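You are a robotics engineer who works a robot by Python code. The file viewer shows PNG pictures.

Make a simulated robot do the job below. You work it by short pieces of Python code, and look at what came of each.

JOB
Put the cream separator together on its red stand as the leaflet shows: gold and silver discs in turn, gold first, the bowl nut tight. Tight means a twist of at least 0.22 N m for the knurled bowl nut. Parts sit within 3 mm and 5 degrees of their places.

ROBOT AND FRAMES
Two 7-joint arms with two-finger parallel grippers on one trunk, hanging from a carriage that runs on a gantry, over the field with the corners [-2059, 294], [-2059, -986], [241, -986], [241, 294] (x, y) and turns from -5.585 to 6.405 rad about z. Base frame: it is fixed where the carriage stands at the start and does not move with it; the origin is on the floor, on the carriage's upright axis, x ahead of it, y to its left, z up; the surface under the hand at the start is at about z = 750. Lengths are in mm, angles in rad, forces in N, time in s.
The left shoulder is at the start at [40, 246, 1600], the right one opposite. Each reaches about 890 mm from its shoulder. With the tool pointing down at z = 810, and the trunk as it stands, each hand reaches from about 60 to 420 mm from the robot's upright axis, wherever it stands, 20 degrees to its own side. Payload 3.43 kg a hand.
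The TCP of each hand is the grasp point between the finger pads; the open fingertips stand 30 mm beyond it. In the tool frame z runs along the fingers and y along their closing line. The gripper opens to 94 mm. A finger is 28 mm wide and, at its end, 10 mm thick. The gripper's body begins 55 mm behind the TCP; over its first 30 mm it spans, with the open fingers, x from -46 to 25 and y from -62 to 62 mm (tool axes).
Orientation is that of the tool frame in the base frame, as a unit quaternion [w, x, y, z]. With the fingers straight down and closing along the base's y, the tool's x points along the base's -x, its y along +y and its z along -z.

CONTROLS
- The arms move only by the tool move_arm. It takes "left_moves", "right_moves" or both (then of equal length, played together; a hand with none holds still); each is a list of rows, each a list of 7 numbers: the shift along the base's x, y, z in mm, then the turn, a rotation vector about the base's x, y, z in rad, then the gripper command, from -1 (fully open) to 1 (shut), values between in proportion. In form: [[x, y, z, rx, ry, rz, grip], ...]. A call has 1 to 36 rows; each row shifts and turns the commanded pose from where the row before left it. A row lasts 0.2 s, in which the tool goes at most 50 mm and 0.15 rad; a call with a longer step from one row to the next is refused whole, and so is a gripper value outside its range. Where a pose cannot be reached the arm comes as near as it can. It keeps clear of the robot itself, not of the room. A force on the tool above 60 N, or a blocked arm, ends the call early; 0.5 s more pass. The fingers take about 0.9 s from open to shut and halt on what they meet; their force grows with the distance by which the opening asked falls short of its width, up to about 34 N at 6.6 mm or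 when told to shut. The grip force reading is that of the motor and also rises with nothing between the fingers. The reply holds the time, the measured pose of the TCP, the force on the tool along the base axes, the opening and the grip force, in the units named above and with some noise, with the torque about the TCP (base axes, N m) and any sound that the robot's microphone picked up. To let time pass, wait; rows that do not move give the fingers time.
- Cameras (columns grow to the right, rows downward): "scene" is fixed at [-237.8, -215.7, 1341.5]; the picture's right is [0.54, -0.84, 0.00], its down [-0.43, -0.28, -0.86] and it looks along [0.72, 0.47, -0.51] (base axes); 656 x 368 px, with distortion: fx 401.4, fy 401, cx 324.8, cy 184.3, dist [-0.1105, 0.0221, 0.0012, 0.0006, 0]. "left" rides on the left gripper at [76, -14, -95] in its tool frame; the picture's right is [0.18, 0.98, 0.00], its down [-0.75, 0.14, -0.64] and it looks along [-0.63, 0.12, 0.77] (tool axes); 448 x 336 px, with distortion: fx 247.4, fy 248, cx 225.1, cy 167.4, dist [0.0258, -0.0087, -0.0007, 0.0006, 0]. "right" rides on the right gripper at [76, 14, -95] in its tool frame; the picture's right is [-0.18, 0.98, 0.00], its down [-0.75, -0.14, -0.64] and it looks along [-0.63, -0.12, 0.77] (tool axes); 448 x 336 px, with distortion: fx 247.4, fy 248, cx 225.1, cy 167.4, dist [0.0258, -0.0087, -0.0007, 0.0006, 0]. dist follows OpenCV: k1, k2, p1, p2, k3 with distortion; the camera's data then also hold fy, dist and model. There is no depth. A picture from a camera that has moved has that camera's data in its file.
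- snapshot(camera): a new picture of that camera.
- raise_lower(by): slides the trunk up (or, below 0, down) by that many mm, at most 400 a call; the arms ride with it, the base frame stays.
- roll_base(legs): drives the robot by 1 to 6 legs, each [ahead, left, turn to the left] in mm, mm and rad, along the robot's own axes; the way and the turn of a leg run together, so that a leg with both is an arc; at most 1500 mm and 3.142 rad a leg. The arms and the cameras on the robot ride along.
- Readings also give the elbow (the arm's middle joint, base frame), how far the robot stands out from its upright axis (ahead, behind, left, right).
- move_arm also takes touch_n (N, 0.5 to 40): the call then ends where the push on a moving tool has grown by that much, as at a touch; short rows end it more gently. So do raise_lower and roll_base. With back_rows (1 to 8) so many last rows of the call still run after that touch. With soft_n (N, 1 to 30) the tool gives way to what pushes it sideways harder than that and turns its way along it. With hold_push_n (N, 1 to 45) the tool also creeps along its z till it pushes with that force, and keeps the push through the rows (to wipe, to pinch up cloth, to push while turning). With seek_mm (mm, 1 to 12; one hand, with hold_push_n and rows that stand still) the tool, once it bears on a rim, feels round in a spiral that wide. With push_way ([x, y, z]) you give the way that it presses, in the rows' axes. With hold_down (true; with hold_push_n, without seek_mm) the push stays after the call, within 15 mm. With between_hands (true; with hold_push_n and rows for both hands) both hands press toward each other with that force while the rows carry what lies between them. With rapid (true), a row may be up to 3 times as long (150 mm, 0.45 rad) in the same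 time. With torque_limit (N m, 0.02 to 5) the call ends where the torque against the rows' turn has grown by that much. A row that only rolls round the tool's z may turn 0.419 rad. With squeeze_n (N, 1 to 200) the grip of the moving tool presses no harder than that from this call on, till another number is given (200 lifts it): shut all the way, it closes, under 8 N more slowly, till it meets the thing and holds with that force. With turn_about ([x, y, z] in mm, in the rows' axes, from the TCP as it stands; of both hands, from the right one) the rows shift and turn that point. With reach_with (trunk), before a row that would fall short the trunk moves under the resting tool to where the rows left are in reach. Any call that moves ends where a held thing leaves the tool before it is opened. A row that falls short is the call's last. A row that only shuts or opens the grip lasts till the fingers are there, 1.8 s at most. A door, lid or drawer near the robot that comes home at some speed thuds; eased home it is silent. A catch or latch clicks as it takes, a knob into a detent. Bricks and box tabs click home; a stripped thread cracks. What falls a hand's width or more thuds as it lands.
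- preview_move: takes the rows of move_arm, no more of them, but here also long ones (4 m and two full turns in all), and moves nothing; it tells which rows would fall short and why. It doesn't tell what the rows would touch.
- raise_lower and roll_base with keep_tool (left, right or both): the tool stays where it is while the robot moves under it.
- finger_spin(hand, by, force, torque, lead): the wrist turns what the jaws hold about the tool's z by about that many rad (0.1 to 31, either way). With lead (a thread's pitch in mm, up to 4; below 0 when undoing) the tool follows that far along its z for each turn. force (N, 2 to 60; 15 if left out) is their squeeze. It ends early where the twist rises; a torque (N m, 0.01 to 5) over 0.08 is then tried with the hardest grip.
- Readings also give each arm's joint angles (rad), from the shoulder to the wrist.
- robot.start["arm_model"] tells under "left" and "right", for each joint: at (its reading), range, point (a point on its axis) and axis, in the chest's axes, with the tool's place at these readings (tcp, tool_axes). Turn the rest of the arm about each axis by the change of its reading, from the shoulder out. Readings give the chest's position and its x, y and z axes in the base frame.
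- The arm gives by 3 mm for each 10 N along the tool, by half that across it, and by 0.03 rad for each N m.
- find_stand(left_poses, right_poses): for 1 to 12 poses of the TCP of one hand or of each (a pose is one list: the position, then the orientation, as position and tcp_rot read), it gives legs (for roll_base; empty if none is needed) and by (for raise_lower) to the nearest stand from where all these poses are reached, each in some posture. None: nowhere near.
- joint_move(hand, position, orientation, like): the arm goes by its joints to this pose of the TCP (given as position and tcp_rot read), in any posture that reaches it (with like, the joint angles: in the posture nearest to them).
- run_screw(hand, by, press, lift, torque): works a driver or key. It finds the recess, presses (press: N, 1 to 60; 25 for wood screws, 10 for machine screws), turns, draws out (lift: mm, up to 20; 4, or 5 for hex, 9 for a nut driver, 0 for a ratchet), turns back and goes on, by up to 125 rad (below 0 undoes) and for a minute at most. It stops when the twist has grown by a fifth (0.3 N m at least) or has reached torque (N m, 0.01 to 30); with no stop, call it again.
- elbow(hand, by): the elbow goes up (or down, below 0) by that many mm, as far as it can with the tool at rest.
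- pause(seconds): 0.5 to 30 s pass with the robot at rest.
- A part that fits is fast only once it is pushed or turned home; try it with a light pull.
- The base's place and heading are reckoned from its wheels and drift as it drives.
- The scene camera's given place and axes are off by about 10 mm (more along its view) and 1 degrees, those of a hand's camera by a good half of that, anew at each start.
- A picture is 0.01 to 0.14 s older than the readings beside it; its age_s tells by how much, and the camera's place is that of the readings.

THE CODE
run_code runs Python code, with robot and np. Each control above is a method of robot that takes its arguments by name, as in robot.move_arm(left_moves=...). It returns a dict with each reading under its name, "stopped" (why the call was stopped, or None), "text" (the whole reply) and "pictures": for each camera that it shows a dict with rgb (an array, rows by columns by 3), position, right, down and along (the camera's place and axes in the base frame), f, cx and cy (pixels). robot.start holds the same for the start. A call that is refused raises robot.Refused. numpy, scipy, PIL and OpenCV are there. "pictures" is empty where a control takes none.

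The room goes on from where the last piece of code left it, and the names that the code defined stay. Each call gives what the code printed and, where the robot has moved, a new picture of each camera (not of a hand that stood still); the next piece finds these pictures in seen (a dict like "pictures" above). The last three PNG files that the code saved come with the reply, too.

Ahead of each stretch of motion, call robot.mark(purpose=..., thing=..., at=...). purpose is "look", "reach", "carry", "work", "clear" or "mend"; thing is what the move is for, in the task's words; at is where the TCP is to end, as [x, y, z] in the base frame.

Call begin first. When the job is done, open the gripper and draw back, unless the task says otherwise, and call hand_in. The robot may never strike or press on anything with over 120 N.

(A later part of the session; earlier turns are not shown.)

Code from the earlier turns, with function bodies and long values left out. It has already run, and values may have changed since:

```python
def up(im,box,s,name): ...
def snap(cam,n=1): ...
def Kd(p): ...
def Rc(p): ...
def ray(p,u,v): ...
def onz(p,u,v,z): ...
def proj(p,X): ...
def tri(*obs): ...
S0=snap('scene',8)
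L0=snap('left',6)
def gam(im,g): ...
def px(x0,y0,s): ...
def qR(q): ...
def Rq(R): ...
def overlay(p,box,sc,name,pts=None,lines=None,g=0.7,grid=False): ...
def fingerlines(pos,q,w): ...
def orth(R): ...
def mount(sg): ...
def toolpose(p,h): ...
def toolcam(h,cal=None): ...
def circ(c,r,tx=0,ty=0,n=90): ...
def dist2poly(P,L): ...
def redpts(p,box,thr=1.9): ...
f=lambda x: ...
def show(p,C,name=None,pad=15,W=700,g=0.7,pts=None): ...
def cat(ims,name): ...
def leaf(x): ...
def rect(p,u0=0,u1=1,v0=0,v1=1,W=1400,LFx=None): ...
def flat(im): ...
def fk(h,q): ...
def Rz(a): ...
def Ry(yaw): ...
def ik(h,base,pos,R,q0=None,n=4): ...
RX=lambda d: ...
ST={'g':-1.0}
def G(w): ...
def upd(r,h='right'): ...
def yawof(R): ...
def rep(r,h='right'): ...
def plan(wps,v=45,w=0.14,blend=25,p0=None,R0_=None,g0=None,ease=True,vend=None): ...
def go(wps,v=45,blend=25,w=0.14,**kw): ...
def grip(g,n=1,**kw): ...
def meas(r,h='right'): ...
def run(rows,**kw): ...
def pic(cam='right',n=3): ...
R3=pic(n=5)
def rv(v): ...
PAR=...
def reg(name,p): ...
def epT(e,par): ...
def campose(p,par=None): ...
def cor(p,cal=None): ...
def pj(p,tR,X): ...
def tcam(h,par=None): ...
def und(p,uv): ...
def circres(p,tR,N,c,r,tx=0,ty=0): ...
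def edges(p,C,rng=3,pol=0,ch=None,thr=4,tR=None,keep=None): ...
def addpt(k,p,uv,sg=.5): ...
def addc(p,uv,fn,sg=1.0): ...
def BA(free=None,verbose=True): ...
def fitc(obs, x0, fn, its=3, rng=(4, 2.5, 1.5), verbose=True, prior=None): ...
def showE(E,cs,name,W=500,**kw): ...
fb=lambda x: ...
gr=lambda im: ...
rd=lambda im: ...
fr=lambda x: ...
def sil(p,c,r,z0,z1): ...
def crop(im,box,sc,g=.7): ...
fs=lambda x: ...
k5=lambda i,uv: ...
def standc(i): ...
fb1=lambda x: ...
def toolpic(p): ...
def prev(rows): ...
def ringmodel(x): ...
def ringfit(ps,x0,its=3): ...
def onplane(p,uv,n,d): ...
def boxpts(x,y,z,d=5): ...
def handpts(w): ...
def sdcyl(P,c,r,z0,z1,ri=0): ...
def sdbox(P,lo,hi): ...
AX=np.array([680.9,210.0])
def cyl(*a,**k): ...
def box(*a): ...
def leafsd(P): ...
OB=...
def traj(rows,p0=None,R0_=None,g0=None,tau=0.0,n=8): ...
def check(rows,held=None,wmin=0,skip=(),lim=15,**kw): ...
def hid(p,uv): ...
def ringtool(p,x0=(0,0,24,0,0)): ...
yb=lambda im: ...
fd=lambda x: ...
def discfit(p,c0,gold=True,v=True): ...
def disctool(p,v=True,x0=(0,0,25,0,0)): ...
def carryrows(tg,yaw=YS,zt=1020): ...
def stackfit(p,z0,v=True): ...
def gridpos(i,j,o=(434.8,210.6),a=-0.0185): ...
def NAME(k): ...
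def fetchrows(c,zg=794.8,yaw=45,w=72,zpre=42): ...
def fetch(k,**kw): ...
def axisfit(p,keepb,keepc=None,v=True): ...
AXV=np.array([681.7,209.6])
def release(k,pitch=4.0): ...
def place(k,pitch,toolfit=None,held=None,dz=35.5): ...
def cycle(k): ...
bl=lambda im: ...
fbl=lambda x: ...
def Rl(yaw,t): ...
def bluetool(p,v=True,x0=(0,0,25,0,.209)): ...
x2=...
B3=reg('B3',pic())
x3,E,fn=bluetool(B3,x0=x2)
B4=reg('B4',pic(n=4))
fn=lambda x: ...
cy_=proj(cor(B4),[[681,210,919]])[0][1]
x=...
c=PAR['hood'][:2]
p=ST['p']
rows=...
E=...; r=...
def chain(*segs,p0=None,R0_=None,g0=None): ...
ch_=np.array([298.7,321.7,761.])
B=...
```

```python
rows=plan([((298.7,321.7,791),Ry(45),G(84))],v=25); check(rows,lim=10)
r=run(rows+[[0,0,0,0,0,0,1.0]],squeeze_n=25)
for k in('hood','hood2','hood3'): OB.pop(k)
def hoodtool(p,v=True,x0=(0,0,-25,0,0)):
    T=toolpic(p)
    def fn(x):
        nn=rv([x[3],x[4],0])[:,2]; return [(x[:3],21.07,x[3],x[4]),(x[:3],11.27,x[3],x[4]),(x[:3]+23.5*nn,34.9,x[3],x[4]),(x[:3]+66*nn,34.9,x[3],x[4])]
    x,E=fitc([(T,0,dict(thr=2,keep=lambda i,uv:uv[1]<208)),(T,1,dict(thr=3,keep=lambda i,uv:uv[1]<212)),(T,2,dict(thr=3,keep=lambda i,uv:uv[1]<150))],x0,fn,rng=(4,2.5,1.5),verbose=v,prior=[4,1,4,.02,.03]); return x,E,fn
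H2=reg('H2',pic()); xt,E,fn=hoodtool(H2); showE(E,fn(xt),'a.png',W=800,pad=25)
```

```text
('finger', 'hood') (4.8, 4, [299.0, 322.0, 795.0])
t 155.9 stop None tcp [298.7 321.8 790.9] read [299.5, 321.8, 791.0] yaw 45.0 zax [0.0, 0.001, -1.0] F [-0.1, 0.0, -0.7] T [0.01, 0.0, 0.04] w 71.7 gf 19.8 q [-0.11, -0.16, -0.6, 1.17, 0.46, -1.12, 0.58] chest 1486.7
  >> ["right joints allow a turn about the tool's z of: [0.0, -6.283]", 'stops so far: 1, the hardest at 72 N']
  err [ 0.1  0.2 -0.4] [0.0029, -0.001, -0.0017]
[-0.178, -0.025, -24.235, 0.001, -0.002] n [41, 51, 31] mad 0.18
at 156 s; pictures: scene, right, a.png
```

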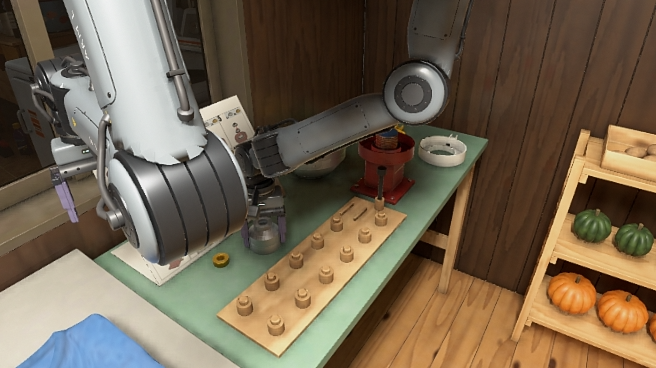

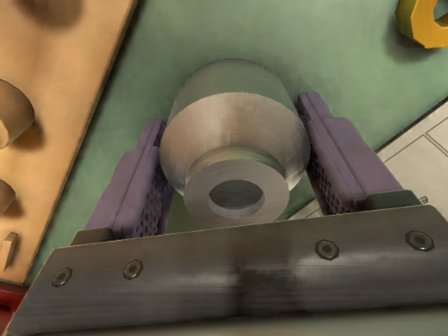

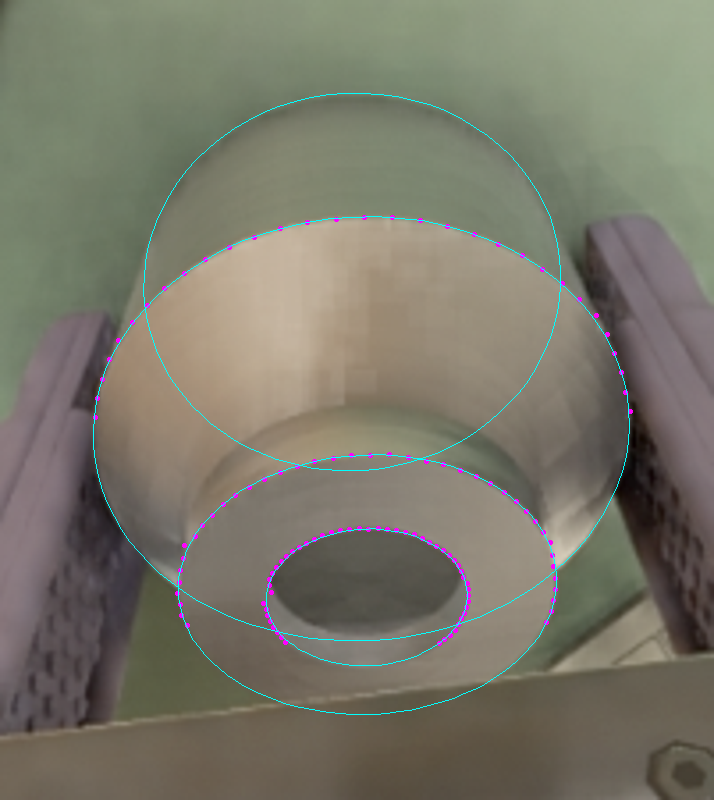

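```python
heldhood=np.vstack([circ([0,0,z],36,n=40) for z in(41.5,30,15,0)]+[circ([0,0,-24],21,n=24)])
tg=np.array([AXV[0]-.2,AXV[1],1014.]); p=ST['p']
rows=plan([(p+[0,0,45],Ry(45)),((400,295,940),Ry(32)),((585,236,1034),Ry(8)),(tg,Ry(0))],blend=30)
if prev(rows) and check(rows,held=heldhood,wmin=72,skip=('table',),lim=14)>4:
    robot.mark(purpose='carry',thing='bowl hood',at=[float(tg[0]),float(tg[1]),924.])
    r=run(rows); H3=reg('H3',pic()); x2,E,fn=hoodtool(H3,x0=xt)
    xa,E2,fn2=axisfit(H3,lambda i,uv:uv[1]<60,lambda i,uv:uv[1]<88)
    cat([show(toolpic(H3),[circ(*c) for c in fn(x2)],W=500,pts=np.vstack([e[2] for e in E]),g=.6),show(H3,[circ(*c) for c in fn2(xa)],W=800,pts=np.vstack([e[2] for e in E2]),g=.6)],'a.png')
    print('hood',ST['p']+ST['R']@x2[:3],np.round(ST['R']@rv([x2[3],x2[4],0])[:,2],3).tolist())
```

```text
every row is in reach
    ('held', 'spindle') (11.0, 13, [658.0, 216.0, 1017.0])
t 159.1 stop None tcp [ 681.4  209.2 1014.4] read [682.0, 208.5, 1015.1] yaw -0.0 zax [-0.001, -0.0, -1.0] F [-0.3, 0.1, -1.6] T [-0.03, 0.05, -0.02] w 71.7 gf 20.2 q [-0.21, 0.23, 0.12, 1.96, 0.92, -1.89, 0.23] chest 1486.7
  >> ["right joints allow a turn about the tool's z of: [2.967, 0.0]", 'stops so far: 1, the hardest at 72 N']
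  err [-0.4 -1.2  1.4] [-0.0006, 0.0037, -0.0002]
[-0.135, -0.072, -24.167, -0.001, -0.001] n [40, 53, 28] mad 0.31
[681.873, 209.981, 880.868] n [33, 21] mad 0.19
hood [ 681.6  209.2 1038.6] [-0.0, 0.001, -1.0]
at 159 s; pictures: scene, right, a.png
```

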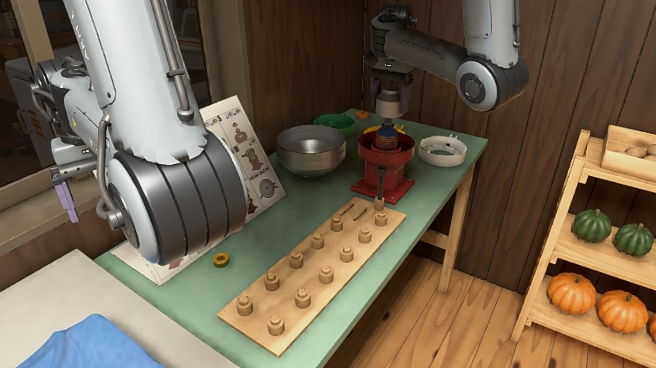

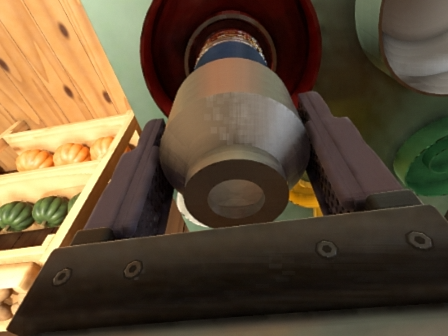

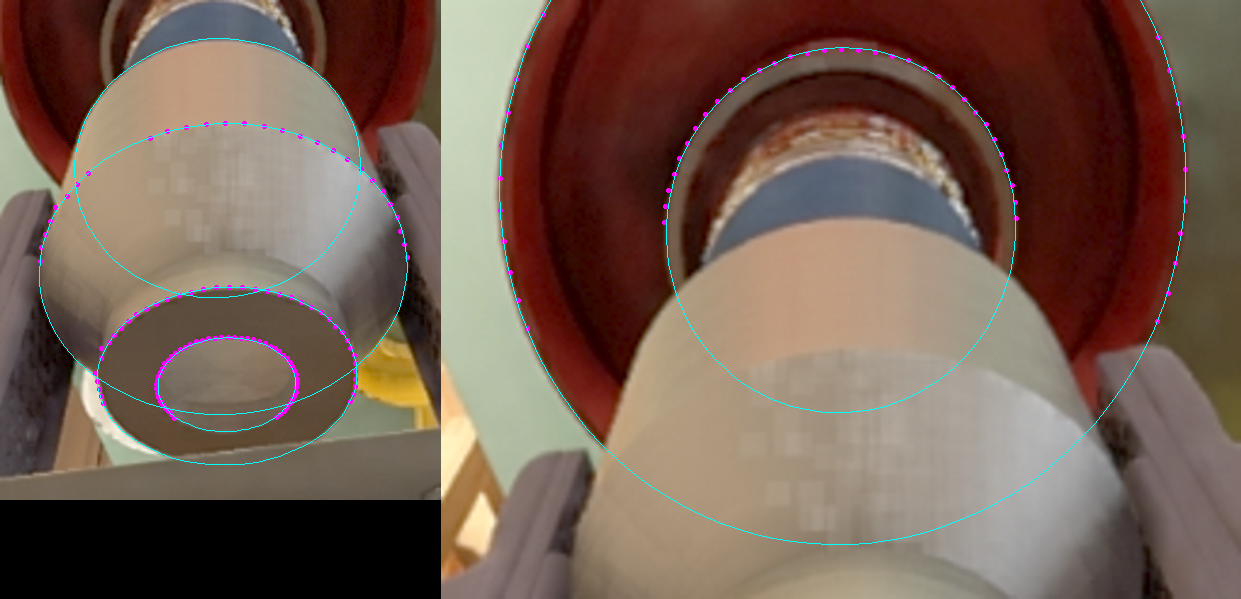

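```python
r=run([[.1,.35,-15,0,0,0,1],[0,0,-17,0,0,0,1],[0,0,-14,0,0,0,1]])
r=run([[0,0,-5,0,0,0,1]]*10,touch_n=7)
H4=reg('H4',pic()); x3,E,fn=hoodtool(H4,x0=xt); print('hood top',ST['p']+ST['R']@x3[:3]); up(gam(H4['rgb'],.6),(120,20,350,230),5,'b.png')
```

```text
t 160.1 stop None tcp [681.6 209.5 968.3] read [682.6, 208.9, 968.1] yaw 0.0 zax [-0.003, -0.0, -1.0] F [0.5, 1.4, -1.6] T [0.01, -0.01, 0.01] w 71.7 gf 19.7 q [-0.18, 0.09, 0.19, 1.82, 0.92, -1.73, 0.1] chest 1486.7
  >> ["right joints allow a turn about the tool's z of: [3.142, -4.538]", 'stops so far: 1, the hardest at 72 N']
  err [ 0.3 -0.2 -0.5] [0.0005, 0.0031, 0.0006]
t 162.6 stop stopped in row 10 (right hand): the force on the tool changed by as much as was asked; the commanded pose now lies on the row's line, as far along as the tool got tcp [682.4 210.6 928.3] read [683.1, 210.3, 927.8] yaw -0.0 zax [-0.003, 0.001, -1.0] F [0.5, -0.4, -0.8] T [-0.06, 0.0, 0.01] w 71.2 gf 19.3 q [-0.13, -0.03, 0.3, 1.71, 0.88, -1.59, 0.01] chest 1486.6
  >> ["right joints allow a turn about the tool's z of: [3.491, -4.887]", 'stops so far: 1, the hardest at 72 N', "stopped in row 10 (right hand): the force on the tool changed by as much as was asked; the commanded pose now lies on the row's line, as far along as the tool got"]
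  err [ 0.8  1.  10.1] [0.0007, 0.0003, -0.0005]
[0.309, 0.155, -24.39, 0.007, 0.0] n [42, 43, 30] mad 0.19
hood top [682.1 210.7 952.7]
at 163 s; pictures: scene, right, b.png
```

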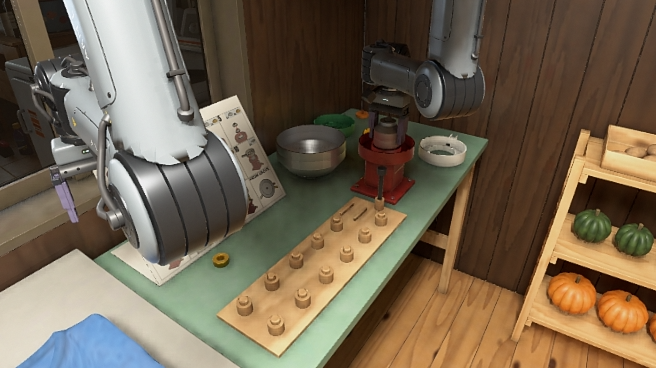

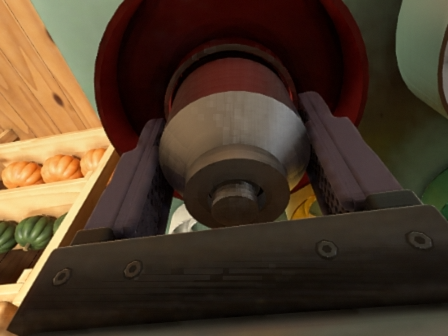

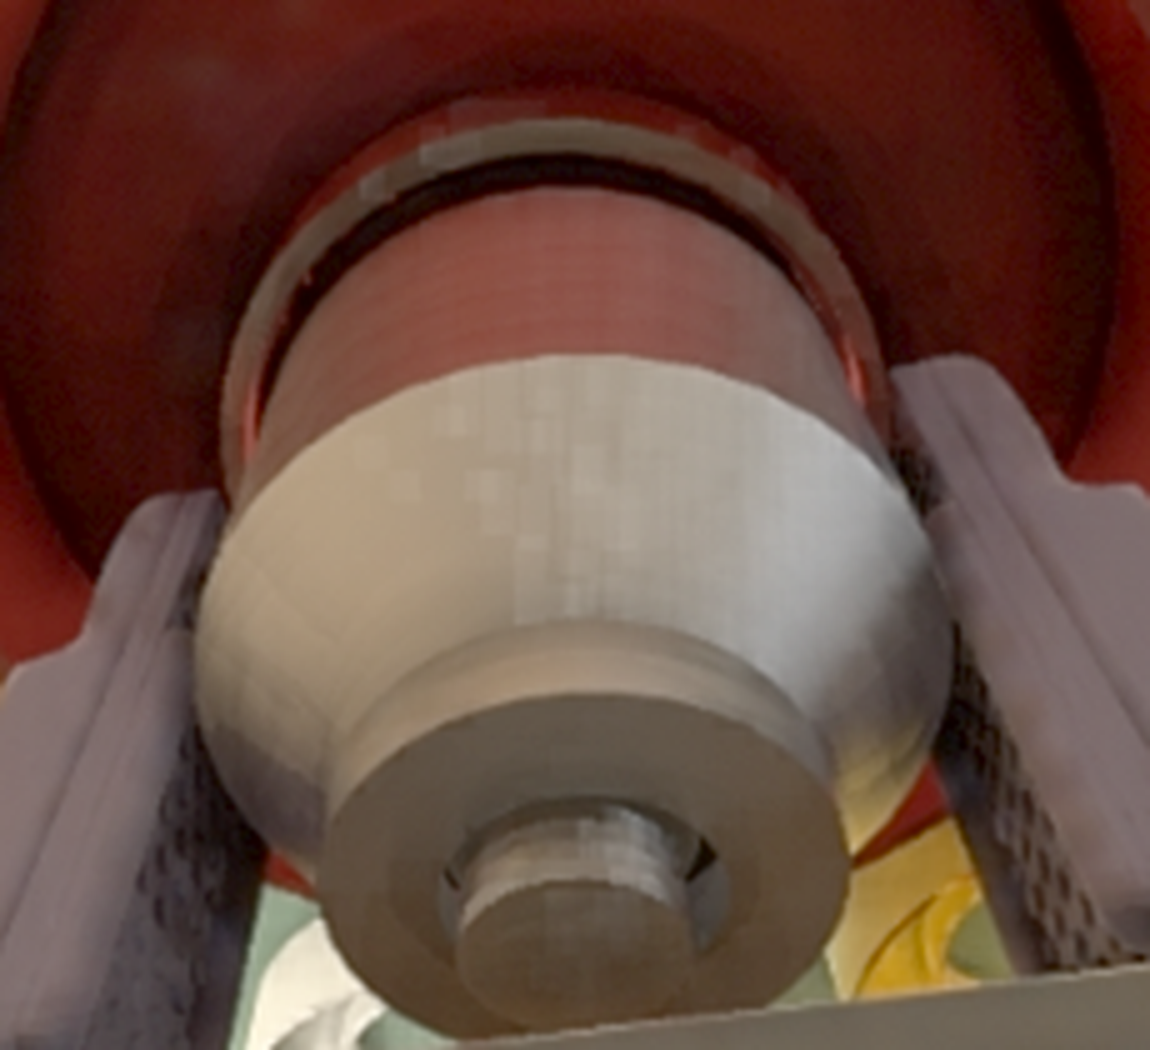

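```python
r=run([[-.3,-.8,-1,0,0,0,1],[0,0,-1.5,0,0,0,1],[0,0,-1.5,0,0,0,1],[0,0,-1.5,0,0,0,1]],touch_n=6)
H5=reg('H5',pic()); x3,E,fn=hoodtool(H5,x0=xt); print('hood top',ST['p']+ST['R']@x3[:3]); up(gam(H5['rgb'],.6),(120,20,350,230),5,'b.png')
xa,E2,fn2=axisfit(H5,lambda i,uv:uv[1]<85,lambda i,uv:uv[1]<88)
```

```text
t 163.6 stop None tcp [681.9 209.9 923.5] read [681.7, 208.9, 925.0] yaw 0.0 zax [-0.003, 0.001, -1.0] F [-0.8, -0.5, 2.4] T [-0.02, -0.06, -0.01] w 71.2 gf 19.3 q [-0.12, -0.04, 0.31, 1.7, 0.88, -1.57, 0.0] chest 1486.7
  >> ["right joints allow a turn about the tool's z of: [3.491, -4.887]", 'stops so far: 1, the hardest at 72 N']
  err [-0.6  0.3  2. ] [-0.0003, 0.0001, 0.0012]
[0.494, 0.196, -24.765, 0.008, -0.005] n [41, 46, 30] mad 0.21
hood top [681.4 210.1 948.2]
[682.181, 209.973, 882.151] n [24, 14] mad 0.10
at 164 s; pictures: scene, right, b.png
```

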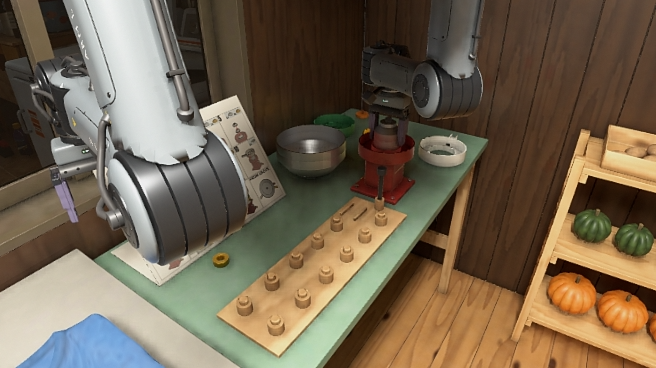

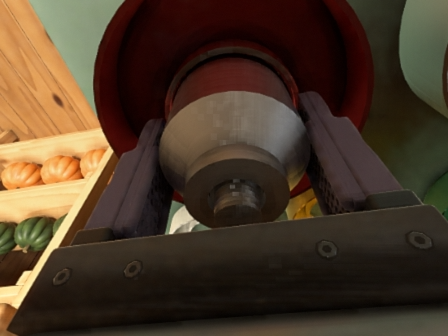

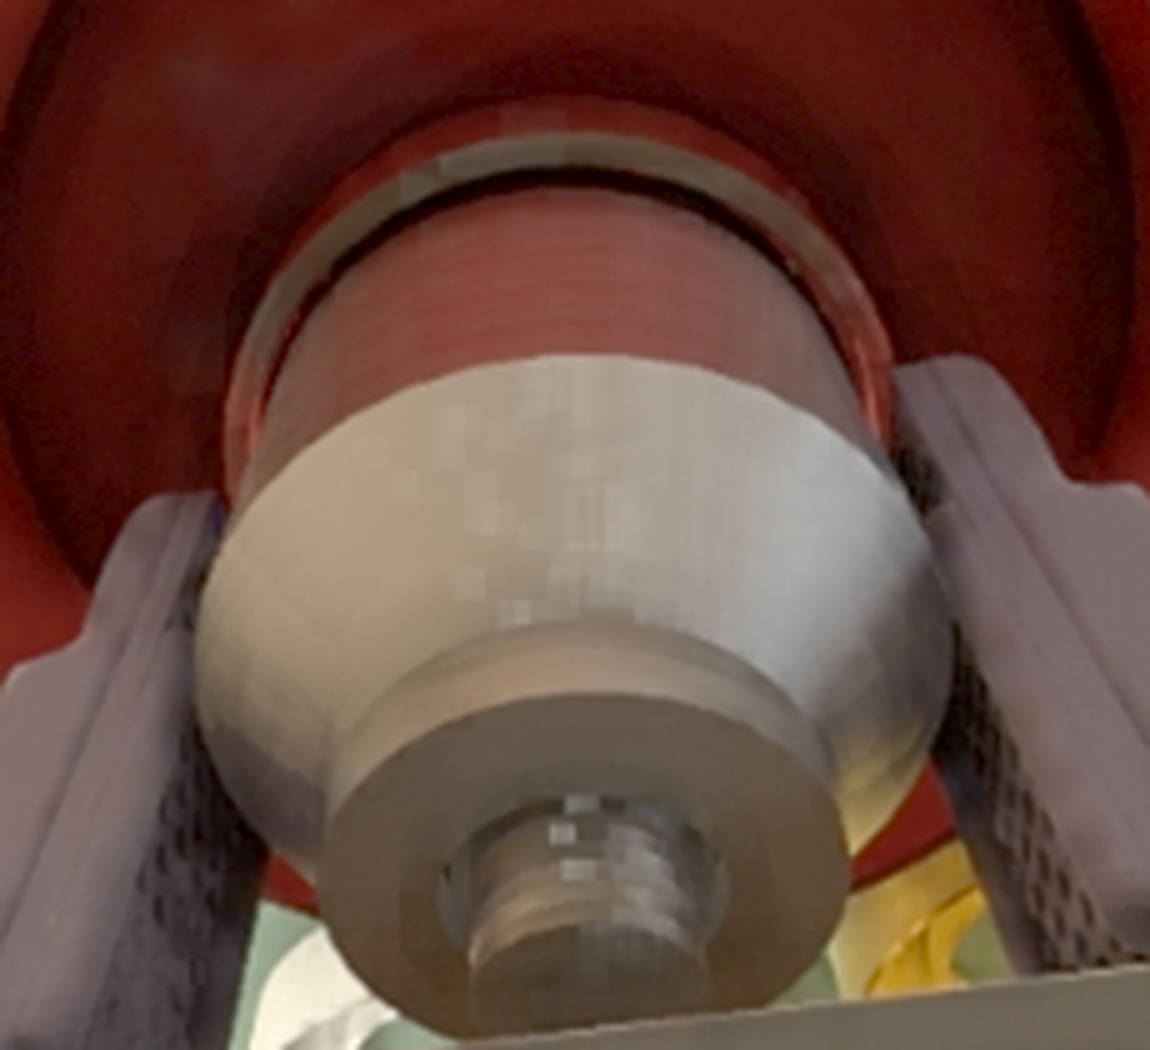

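```python
ST['p'][2]=924.5
robot.mark(purpose='clear',thing='bowl hood',at=list(map(float,ST['p'])))
r=run([[0,0,0,0,0,0,G(86)]]); H6=reg('H6',pic()); x3,E,fn=hoodtool(H6,x0=xt); print('hood top',ST['p']+ST['R']@x3[:3]); showE(E,fn(x3),'b.png',W=600,pad=25,g=.6)
for k in('stack','stack2','stack3'): OB.pop(k)
OB['bowl']=cyl(AX,36,880,927); OB['bowl2']=cyl(AX,28,880,935); OB['bowl3']=cyl(AX,21.5,880,949)
p=ST['p']
rows=plan([((p[0]-8,p[1],958),Ry(0),G(86)),((585,212,975),Ry(8),G(86)),((250,340,880),Ry(42),G(62)),((198.5,361,822),Ry(45),G(60))],blend=30)
if prev(rows) and check(rows,lim=14)>4:
    robot.mark(purpose='reach',thing='bowl nut',at=[198.5,361,783])
    r=run(rows); N1=reg('N1',pic(n=4)); up(gam(N1['rgb'],.7),(150,30,310,170),7,'a.png')
```

```text
t 164.8 stop None tcp [681.6 210.  924.7] read [681.3, 209.0, 925.3] yaw 0.0 zax [-0.003, 0.0, -1.0] F [0.2, 0.1, 0.1] T [-0.02, -0.02, -0.03] w 86.4 gf 0.0 q [-0.12, -0.04, 0.3, 1.7, 0.88, -1.58, 0.0] chest 1486.7
  >> ["right joints allow a turn about the tool's z of: [3.491, -4.887]", 'stops so far: 1, the hardest at 72 N']
  err [-0.9  0.3  0.7] [-0.0008, 0.0001, 0.0006]
[0.571, -0.066, -23.967, 0.003, -0.001] n [42, 46, 32] mad 0.19
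hood top [681.1 209.9 948.7]
every row is in reach
    ('finger', 'bowl') (6.5, 2, [664.0, 210.0, 948.0])
    ('finger', 'bbase') (12.3, 1, [681.0, 210.0, 925.0])
t 169.3 stop None tcp [198.3 360.8 821.9] read [199.1, 360.6, 821.3] yaw 45.0 zax [0.004, 0.001, -1.0] F [-0.6, -0.8, 0.5] T [0.02, 0.02, 0.01] w 60.2 gf 0.1 q [0.15, -0.15, -0.98, 1.03, -0.09, -1.24, 1.48] chest 1486.8
  >> ["right joints allow a turn about the tool's z of: [0.0, -6.283]", 'stops so far: 1, the hardest at 72 N']
  err [-0.5 -0.6 -0.4] [0.0025, -0.0094, 0.0015]
at 169 s; pictures: scene, right, b.png, a.png
```

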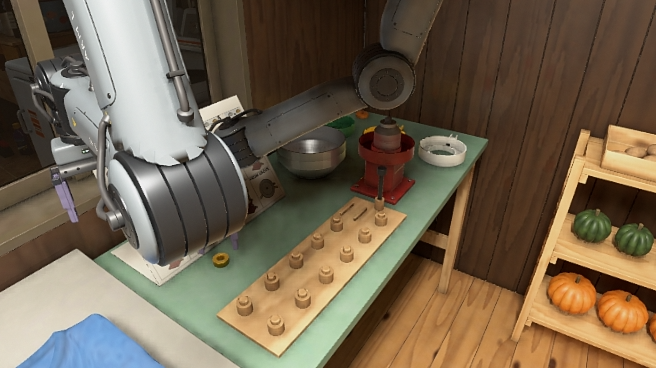

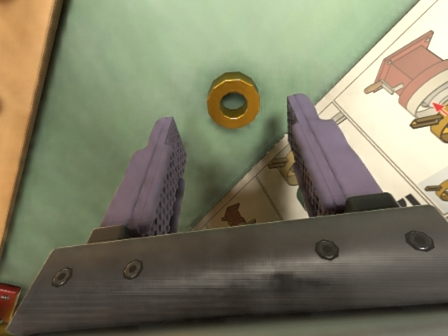

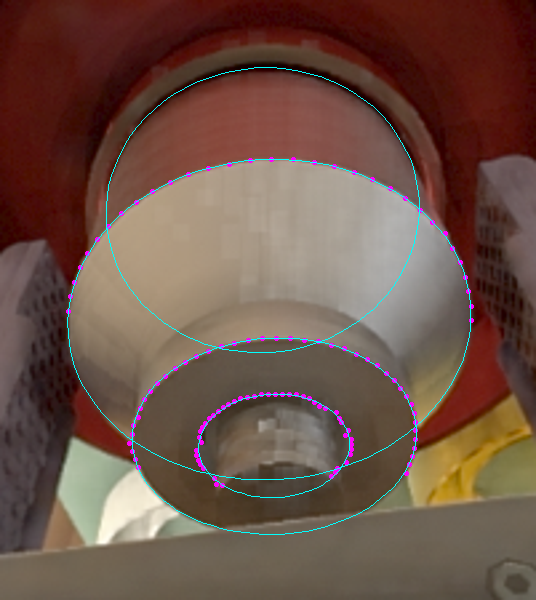

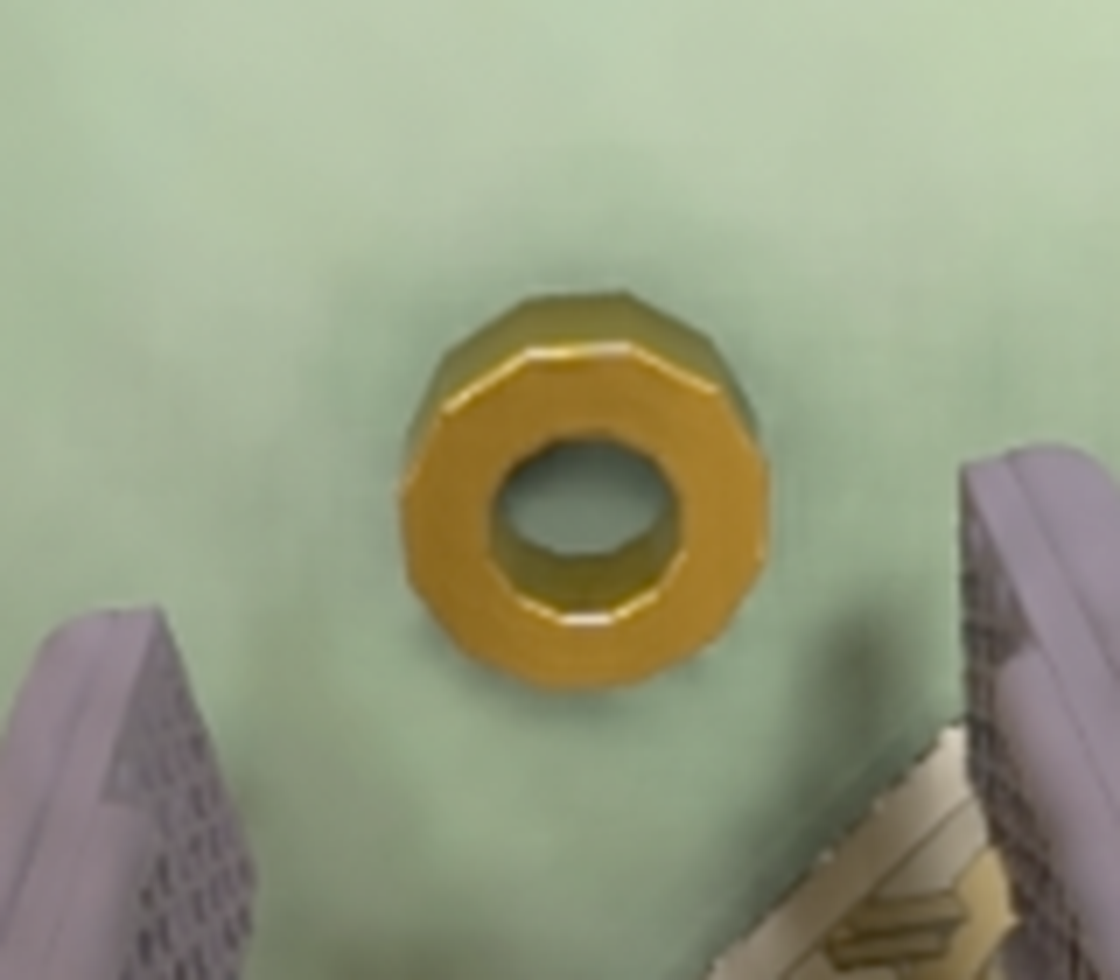

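```python
p7=px(150,30,7); Nc=cor(N1)
for zt in(762,764):
    V=np.array([onz(Nc,*p7(*uv),zt) for uv in((400,494),(445,411),(528,352),(629,347),(718,391),(769,472))]); Vb=np.array([onz(Nc,*p7(*uv),750) for uv in((443,357),(526,298),(624,291),(709,336))])
    print(zt,V[1:5,:2]-Vb[:,:2])
fnn=lambda x:[((x[0],x[1],x[2]),x[3]),((x[0],x[1],x[2]),x[4]),((x[0],x[1],750),x[3]),((x[0],x[1],750),x[4])]
xn,E=fitc([(N1,0,dict(pol=-1,ch=gr,keep=lambda i,uv:uv[1]>100)),(N1,0,dict(keep=lambda i,uv:uv[1]<90)),(N1,1,dict(keep=lambda i,uv:uv[1]<103)),(N1,2,dict(keep=lambda i,uv:uv[1]<82))],[199,361,763,18.3,9],fnn,rng=(4,2.5,1.5)); showE(E,fnn(xn),'a.png',W=700,pad=10)
V=np.array([onz(Nc,*p7(*uv),xn[2]) for uv in((400,494),(445,411),(528,352),(629,347),(718,391),(769,472))]); d=V[:,:2]-xn[:2]
print(np.degrees(np.arctan2(d[:,1],d[:,0]))%30,np.linalg.norm(d,axis=1))
```

```text
762 [[-0.2  0.6]
 [ 0.2  0.3]
 [ 0.5  0.3]
 [ 0.4  0.1]]
764 [[-0.9  0.2]
 [-0.4 -0.1]
 [-0.1 -0.3]
 [-0.2 -0.6]]
[198.303, 362.398, 762.251, 17.463, 9.153] n [41, 21, 33, 21] mad 0.12
[23.1 22.8 22.2 22.8 23.  22.6] [17.5 17.1 17.5 17.4 17.5 17.7]
at 169 s; pictures: a.png
```

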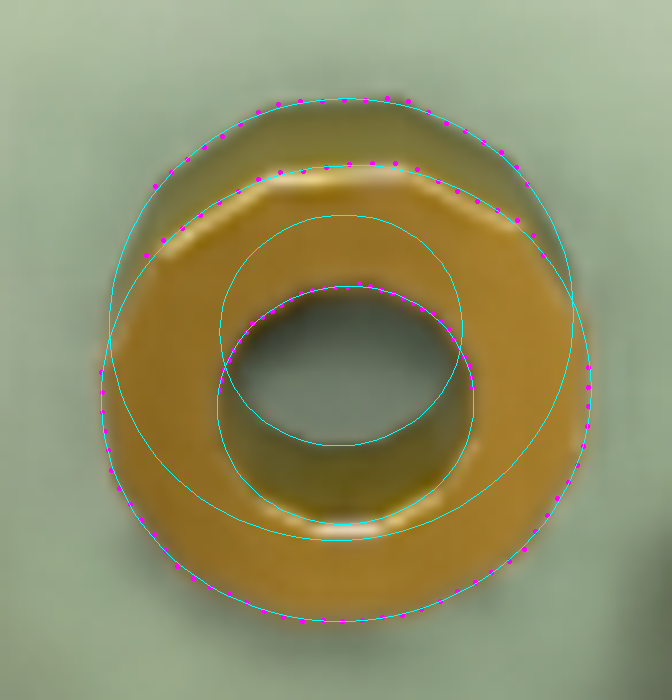

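```python
rows=plan([((198.2,362.3,783.3),Ry(37.7),G(48))],v=18); prev(rows); check(rows,lim=8)
r=run(rows+[[0,0,0,0,0,0,1.0]],squeeze_n=25); OB.pop('nut')
def nuttool(p,v=True,x0=(0,0,21,0,0)):
    T=toolpic(p)
    def fn(x):
        nn=rv([x[3],x[4],0])[:,2]; return [(x[:3],17.3,x[3],x[4]),(x[:3],9.15,x[3],x[4]),(x[:3]+12.5*nn,17.3,x[3],x[4])]
    cy_=pj(T,campose(T),np.array(x0[:3],float))[0][1]
    x,E=fitc([(T,0,dict(thr=3,keep=lambda i,uv:abs(uv[1]-cy_)>8)),(T,1,dict(thr=3)),(T,2,dict(thr=3,keep=lambda i,uv:uv[1]<cy_-22))],x0,fn,rng=(4,2.5,1.5),verbose=v,prior=[4,1,4,.02,.05]); return x,E,fn
N2=reg('N2',pic()); xt,E,fn=nuttool(N2); showE(E,fn(xt),'a.png',W=800,pad=25)
```

```text
right hand would fall short: row 3 (row 3: the arm would meet the robot's body; short by 13.0 mm and 0.035 rad; the last pose is in reach with the trunk moved by -50.0 mm; with reach_with the robot looks for a place from which the rows are in reach)
    ('finger', 'table') (3.3, 4, [198.0, 362.0, 783.0])
    ('finger', 'nut') (4.1, 4, [198.0, 362.0, 784.0])
t 171.6 stop None tcp [199.2 361.9 800. ] read [200.1, 361.2, 800.2] yaw 41.0 zax [0.002, 0.001, -1.0] F [0.6, 0.5, -0.2] T [0.01, 0.0, 0.02] w 49.1 gf 0.1 q [0.38, -0.15, -1.23, 0.82, -0.6, -1.01, 2.21] chest 1486.3
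  >> ["right hand out of reach, approached as far as the arm can: row 3 (row 3: the arm would meet the robot's body; short by 13.0 mm and 0.035 rad)", "right joints allow a turn about the tool's z of: [0.0, -2.793]", 'stops so far: 1, the hardest at 72 N']
  err [ 1.  -0.4 16.7] [0.0011, -0.0022, 0.0581]
[3.173, -0.588, 17.801, -0.198, 0.027] n [22, 51, 29] mad 0.50
at 172 s; pictures: scene, right, a.png
```

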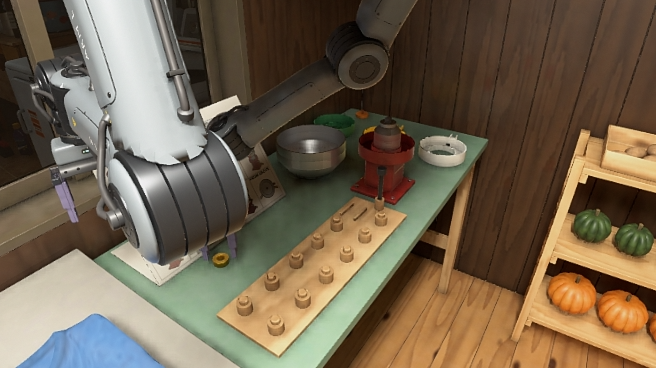

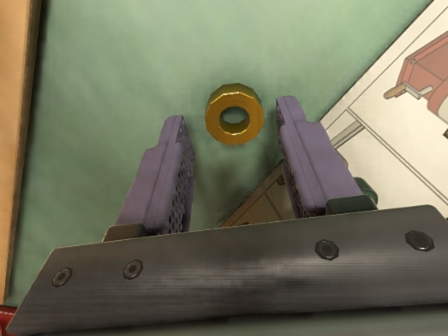

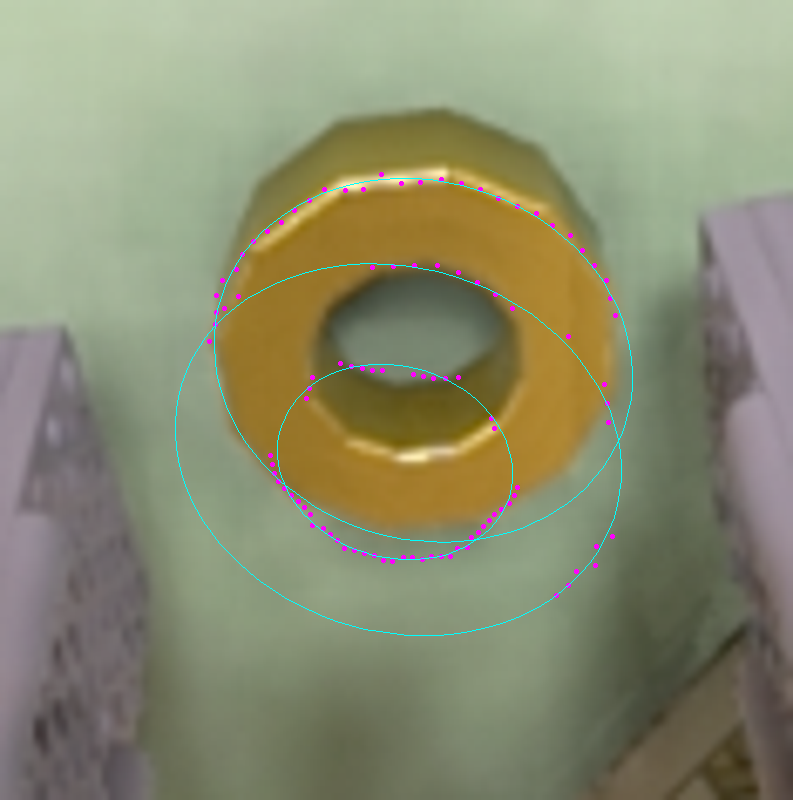

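```python
cy_=proj(cor(N2),[[198.3,362.4,762.3]])[0][1]
xn2,E=fitc([(N2,0,dict(pol=-1,ch=gr,keep=lambda i,uv:uv[1]>cy_)),(N2,0,dict(keep=lambda i,uv:uv[1]<cy_-10)),(N2,1,dict(keep=lambda i,uv:uv[1]<cy_)),(N2,2,dict(keep=lambda i,uv:uv[1]<cy_-22))],xn,fnn,rng=(4,2.5,1.5),prior=[3,3,1,.3,.3]); showE(E,fnn(xn2),'a.png',W=500,pad=10)
print((xn2[:3]-ST['p'])@ST['R'])
```

```text
[198.153, 362.773, 762.133, 17.422, 9.11] n [36, 27, 36, 25] mad 0.17
[ 0.4  1.3 37.9]
at 172 s; pictures: a.png
```

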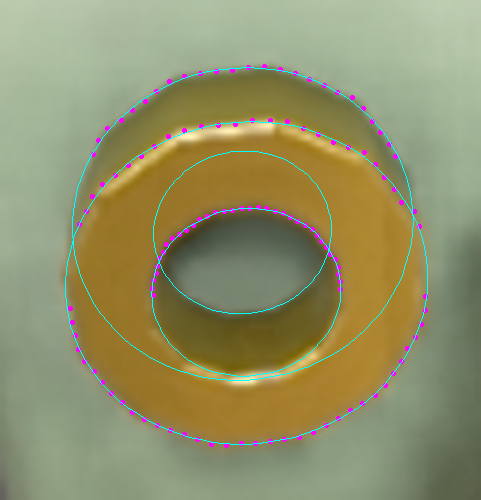

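```python
def sync(r):
    ST['r']=r; ST['p'],ST['R']=meas(r); rep(r); return r
robot.mark(purpose='reach',thing='bowl nut',at=[198.5,362,783])
r=sync(robot.raise_lower(by=-16.5,touch_n=8))
if abs(ST['p'][2]-783.5)<2.2:
    r=run([[0,0,0,0,0,0,1.0]],squeeze_n=25)
    N3=reg('N3',pic()); xt,E,fn=nuttool(N3); showE(E,fn(xt),'a.png',W=800,pad=25)
```

```text
t 173.2 stop None tcp [198.9 361.7 783.8] read [199.1, 361.8, 783.3] yaw 41.1 zax [0.002, 0.001, -1.0] F [-0.4, -0.1, -0.5] T [0.01, 0.01, 0.0] w 49.1 gf 0.1 q [0.38, -0.16, -1.23, 0.81, -0.58, -1.0, 2.2] chest 1472.3
  >> ['stops so far: 1, the hardest at 72 N']
t 175.1 stop None tcp [198.9 361.8 783.9] read [199.1, 362.0, 783.4] yaw 41.0 zax [0.002, 0.001, -1.0] F [0.2, 0.2, 0.1] T [0.0, -0.01, -0.02] w 34.5 gf 19.3 q [0.38, -0.16, -1.23, 0.8, -0.58, -1.0, 2.2] chest 1472.3
  >> ["right joints allow a turn about the tool's z of: [0.0, -2.793]", 'stops so far: 1, the hardest at 72 N']
  err [0.  0.3 0.1] [0.0002, 0.0, -0.0002]
[0.169, -0.028, 21.695, -0.01, 0.0] n [58, 72, 29] mad 0.27
at 175 s; pictures: scene, right, left, a.png
```

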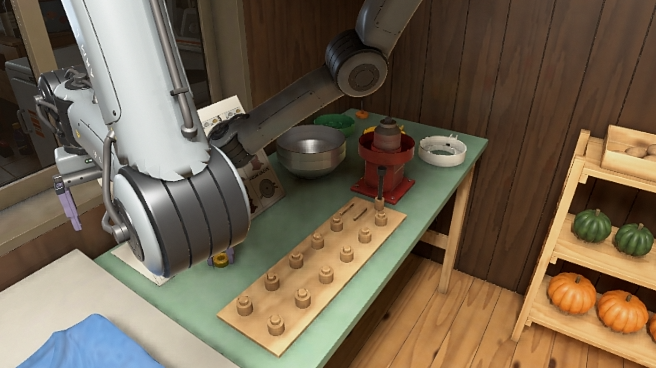

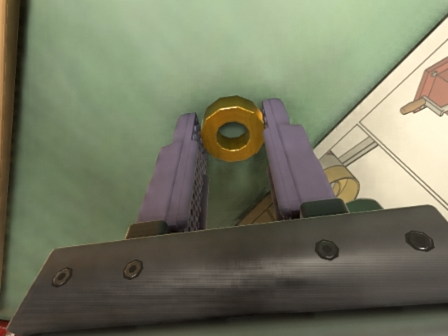

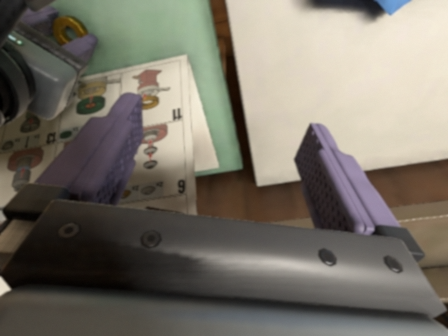

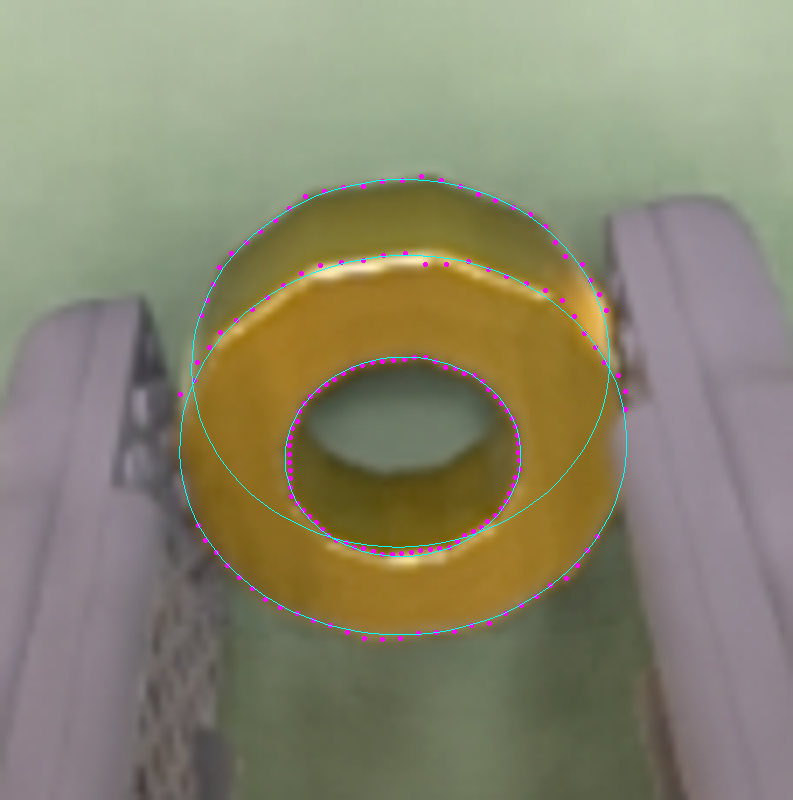

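```python
heldnut=np.vstack([circ([0,0,z],18,n=24) for z in(34.5,21)])
tg=np.array([AXV[0]+.1,AXV[1],1005.]); p=ST['p']
rows=plan([(p+[3,-2,45],Ry(41)),((320,315,925),Ry(32)),((590,232,1022),Ry(7)),(tg,Ry(0))],blend=30)
if prev(rows+[[0,0,-20,0,0,0,1]]) and check(rows,held=heldnut,wmin=34,skip=('table',),lim=14)>4:
    robot.mark(purpose='carry',thing='bowl nut',at=[float(tg[0]),float(tg[1]),992.])
    r=run(rows); N4=reg('N4',pic()); x2,E,fn=nuttool(N4,x0=xt)
    fh2=lambda x:[(x,21.07),(x-[0,0,23.5],34.9),(x-[0,0,55],PAR['stand'][3]),(x-[0,0,65.5],PAR['bb'][3])]
    xa,E2=fitc([(N4,0,dict(keep=lambda i,uv:uv[1]<105)),(N4,1,dict(keep=lambda i,uv:uv[1]<100)),(N4,2,dict(keep=lambda i,uv:uv[1]<110,pol=-1,ch=rd)),(N4,3,dict(keep=lambda i,uv:uv[1]<55,pol=1,ch=rd))],[681.6,209.7,948.7],fh2,rng=(3,2,1.5),prior=[4,4,1])
    cat([show(toolpic(N4),[circ(*c) for c in fn(x2)],W=500,pts=np.vstack([e[2] for e in E]),g=.6),show(N4,[circ(*c) for c in fh2(xa)],W=900,pts=np.vstack([e[2] for e in E2]),g=.6)],'a.png')
    print('nut',ST['p']+ST['R']@x2[:3],np.round(ST['R']@rv([x2[3],x2[4],0])[:,2],3).tolist())
```

```text
right hand would fall short: row 9 (row 9: the arm would meet the robot's body; short by 31.0 mm and 0.052 rad; another posture of the arm reaches the last pose; with reach_with the robot looks for a place from which the rows are in reach)
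at 175 s; pictures: scene
```

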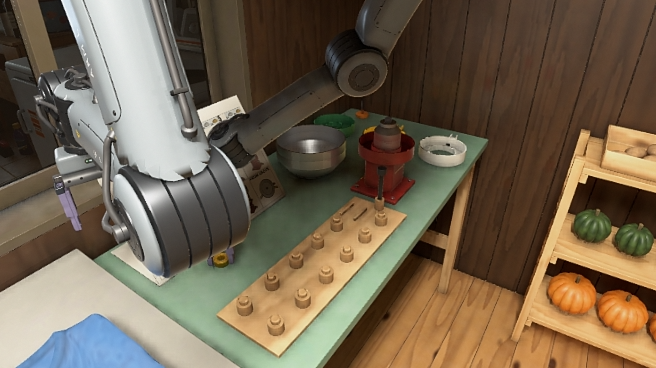

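```python
robot.mark(purpose='carry',thing='bowl nut',at=[float(tg[0]),float(tg[1]),992.])
r=sync(robot.raise_lower(by=65)); p=ST['p']
rows=plan([((320,315,930),Ry(32)),((590,232,1018),Ry(7)),(tg,Ry(0))],blend=30)
if prev(rows+[[0,0,-20,0,0,0,1]]) and check(rows,held=heldnut,wmin=34,skip=('table',),lim=14)>4:
    r=run(rows); N4=reg('N4',pic()); x2,E,fn=nuttool(N4,x0=xt)
    fh2=lambda x:[(x,21.07),(x-[0,0,23.5],34.9),(x-[0,0,55],PAR['stand'][3]),(x-[0,0,65.5],PAR['bb'][3])]
    xa,E2=fitc([(N4,0,dict(keep=lambda i,uv:uv[1]<105)),(N4,1,dict(keep=lambda i,uv:uv[1]<100)),(N4,2,dict(keep=lambda i,uv:uv[1]<110,pol=-1,ch=rd)),(N4,3,dict(keep=lambda i,uv:uv[1]<55,pol=1,ch=rd))],[681.6,209.7,948.7],fh2,rng=(3,2,1.5),prior=[4,4,1])
    cat([show(toolpic(N4),[circ(*c) for c in fn(x2)],W=500,pts=np.vstack([e[2] for e in E]),g=.6),show(N4,[circ(*c) for c in fh2(xa)],W=900,pts=np.vstack([e[2] for e in E2]),g=.6)],'a.png')
    print('nut',ST['p']+ST['R']@x2[:3],np.round(ST['R']@rv([x2[3],x2[4],0])[:,2],3).tolist())
```

```text
t 176.5 stop None tcp [199.5 360.8 848.1] read [199.6, 360.3, 848.8] yaw 41.0 zax [0.003, 0.001, -1.0] F [0.4, -0.4, -1.1] T [-0.02, -0.02, -0.01] w 34.5 gf 19.6 q [0.38, -0.15, -1.23, 0.82, -0.59, -1.01, 2.21] chest 1534.6
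  >> ['stops so far: 1, the hardest at 72 N']
right hand would fall short: row 11 (row 11: the arm would meet the robot's body; short by 40.0 mm and 0.052 rad; another posture of the arm reaches the last pose; with reach_with the robot looks for a place from which the rows are in reach)
at 176 s; pictures: scene, right, left
```

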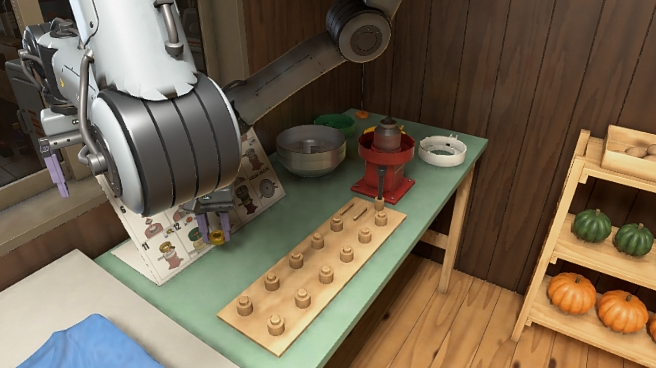

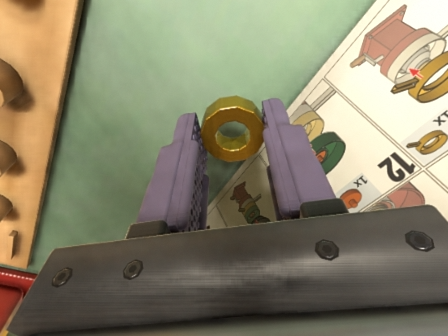

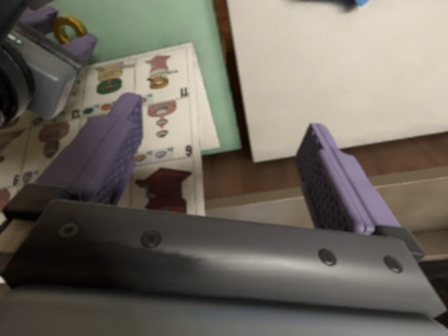

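```python
for via1,via2,y1,y2,y3,v in(((320,315,930),(590,232,1018),32,7,0,35),((320,315,930),(590,232,1018),32,15,10,45),((320,315,930),(590,232,1018),25,-10,-20,45),((320,250,930),(590,210,1018),32,7,0,45),((350,340,930),(600,260,1018),32,7,0,45),((320,315,930),(590,232,1018),41,41,41,45),((320,315,900),(600,232,1012),32,7,0,45)):
    rows=plan([(via1,Ry(y1)),(via2,Ry(y2)),(tg,Ry(y3))],blend=30,v=v); print(via1,via2,y1,y2,y3,v,len(rows),end=' '); prev(rows+[[0,0,-20,0,0,0,1]])
```

```text
(320, 315, 930) (590, 232, 1018) 32 7 0 35 17 right hand would fall short: row 13 (row 13: the arm would meet the robot's body; short by 31.0 mm and 0.052 rad; another posture of the arm reaches the last pose; with reach_with the robot looks for a place from which the rows are in reach)
(320, 315, 930) (590, 232, 1018) 32 15 10 45 14 right hand would fall short: row 11 (row 11: the arm would meet the robot's body; short by 40.0 mm and 0.035 rad; another posture of the arm reaches the last pose; with reach_with the robot looks for a place from which the rows are in reach)
(320, 315, 930) (590, 232, 1018) 25 -10 -20 45 14 right hand would fall short: row 11 (row 11: the arm would meet the robot's body; short by 39.0 mm and 0.087 rad; another posture of the arm reaches the last pose; with reach_with the robot looks for a place from which the rows are in reach)
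(320, 250, 930) (590, 210, 1018) 32 7 0 45 14 right hand would fall short: row 10 (row 10: the arm would meet the robot's body; short by 4.0 mm and 0.0 rad; another posture of the arm reaches the last pose; with reach_with the robot looks for a place from which the rows are in reach)
(350, 340, 930) (600, 260, 1018) 32 7 0 45 14 right hand would fall short: row 11 (row 11: the arm would meet the robot's body; short by 8.0 mm and 0.017 rad; another posture of the arm reaches the last pose; with reach_with the robot looks for a place from which the rows are in reach)
(320, 315, 930) (590, 232, 1018) 41 41 41 45 14 every row is in reach
(320, 315, 900) (600, 232, 1012) 32 7 0 45 13 right hand would fall short: row 10 (row 10: the arm would meet the robot's body; short by 21.0 mm and 0.035 rad; another posture of the arm reaches the last pose; with reach_with the robot looks for a place from which the rows are in reach)
at 176 s; pictures: scene
```

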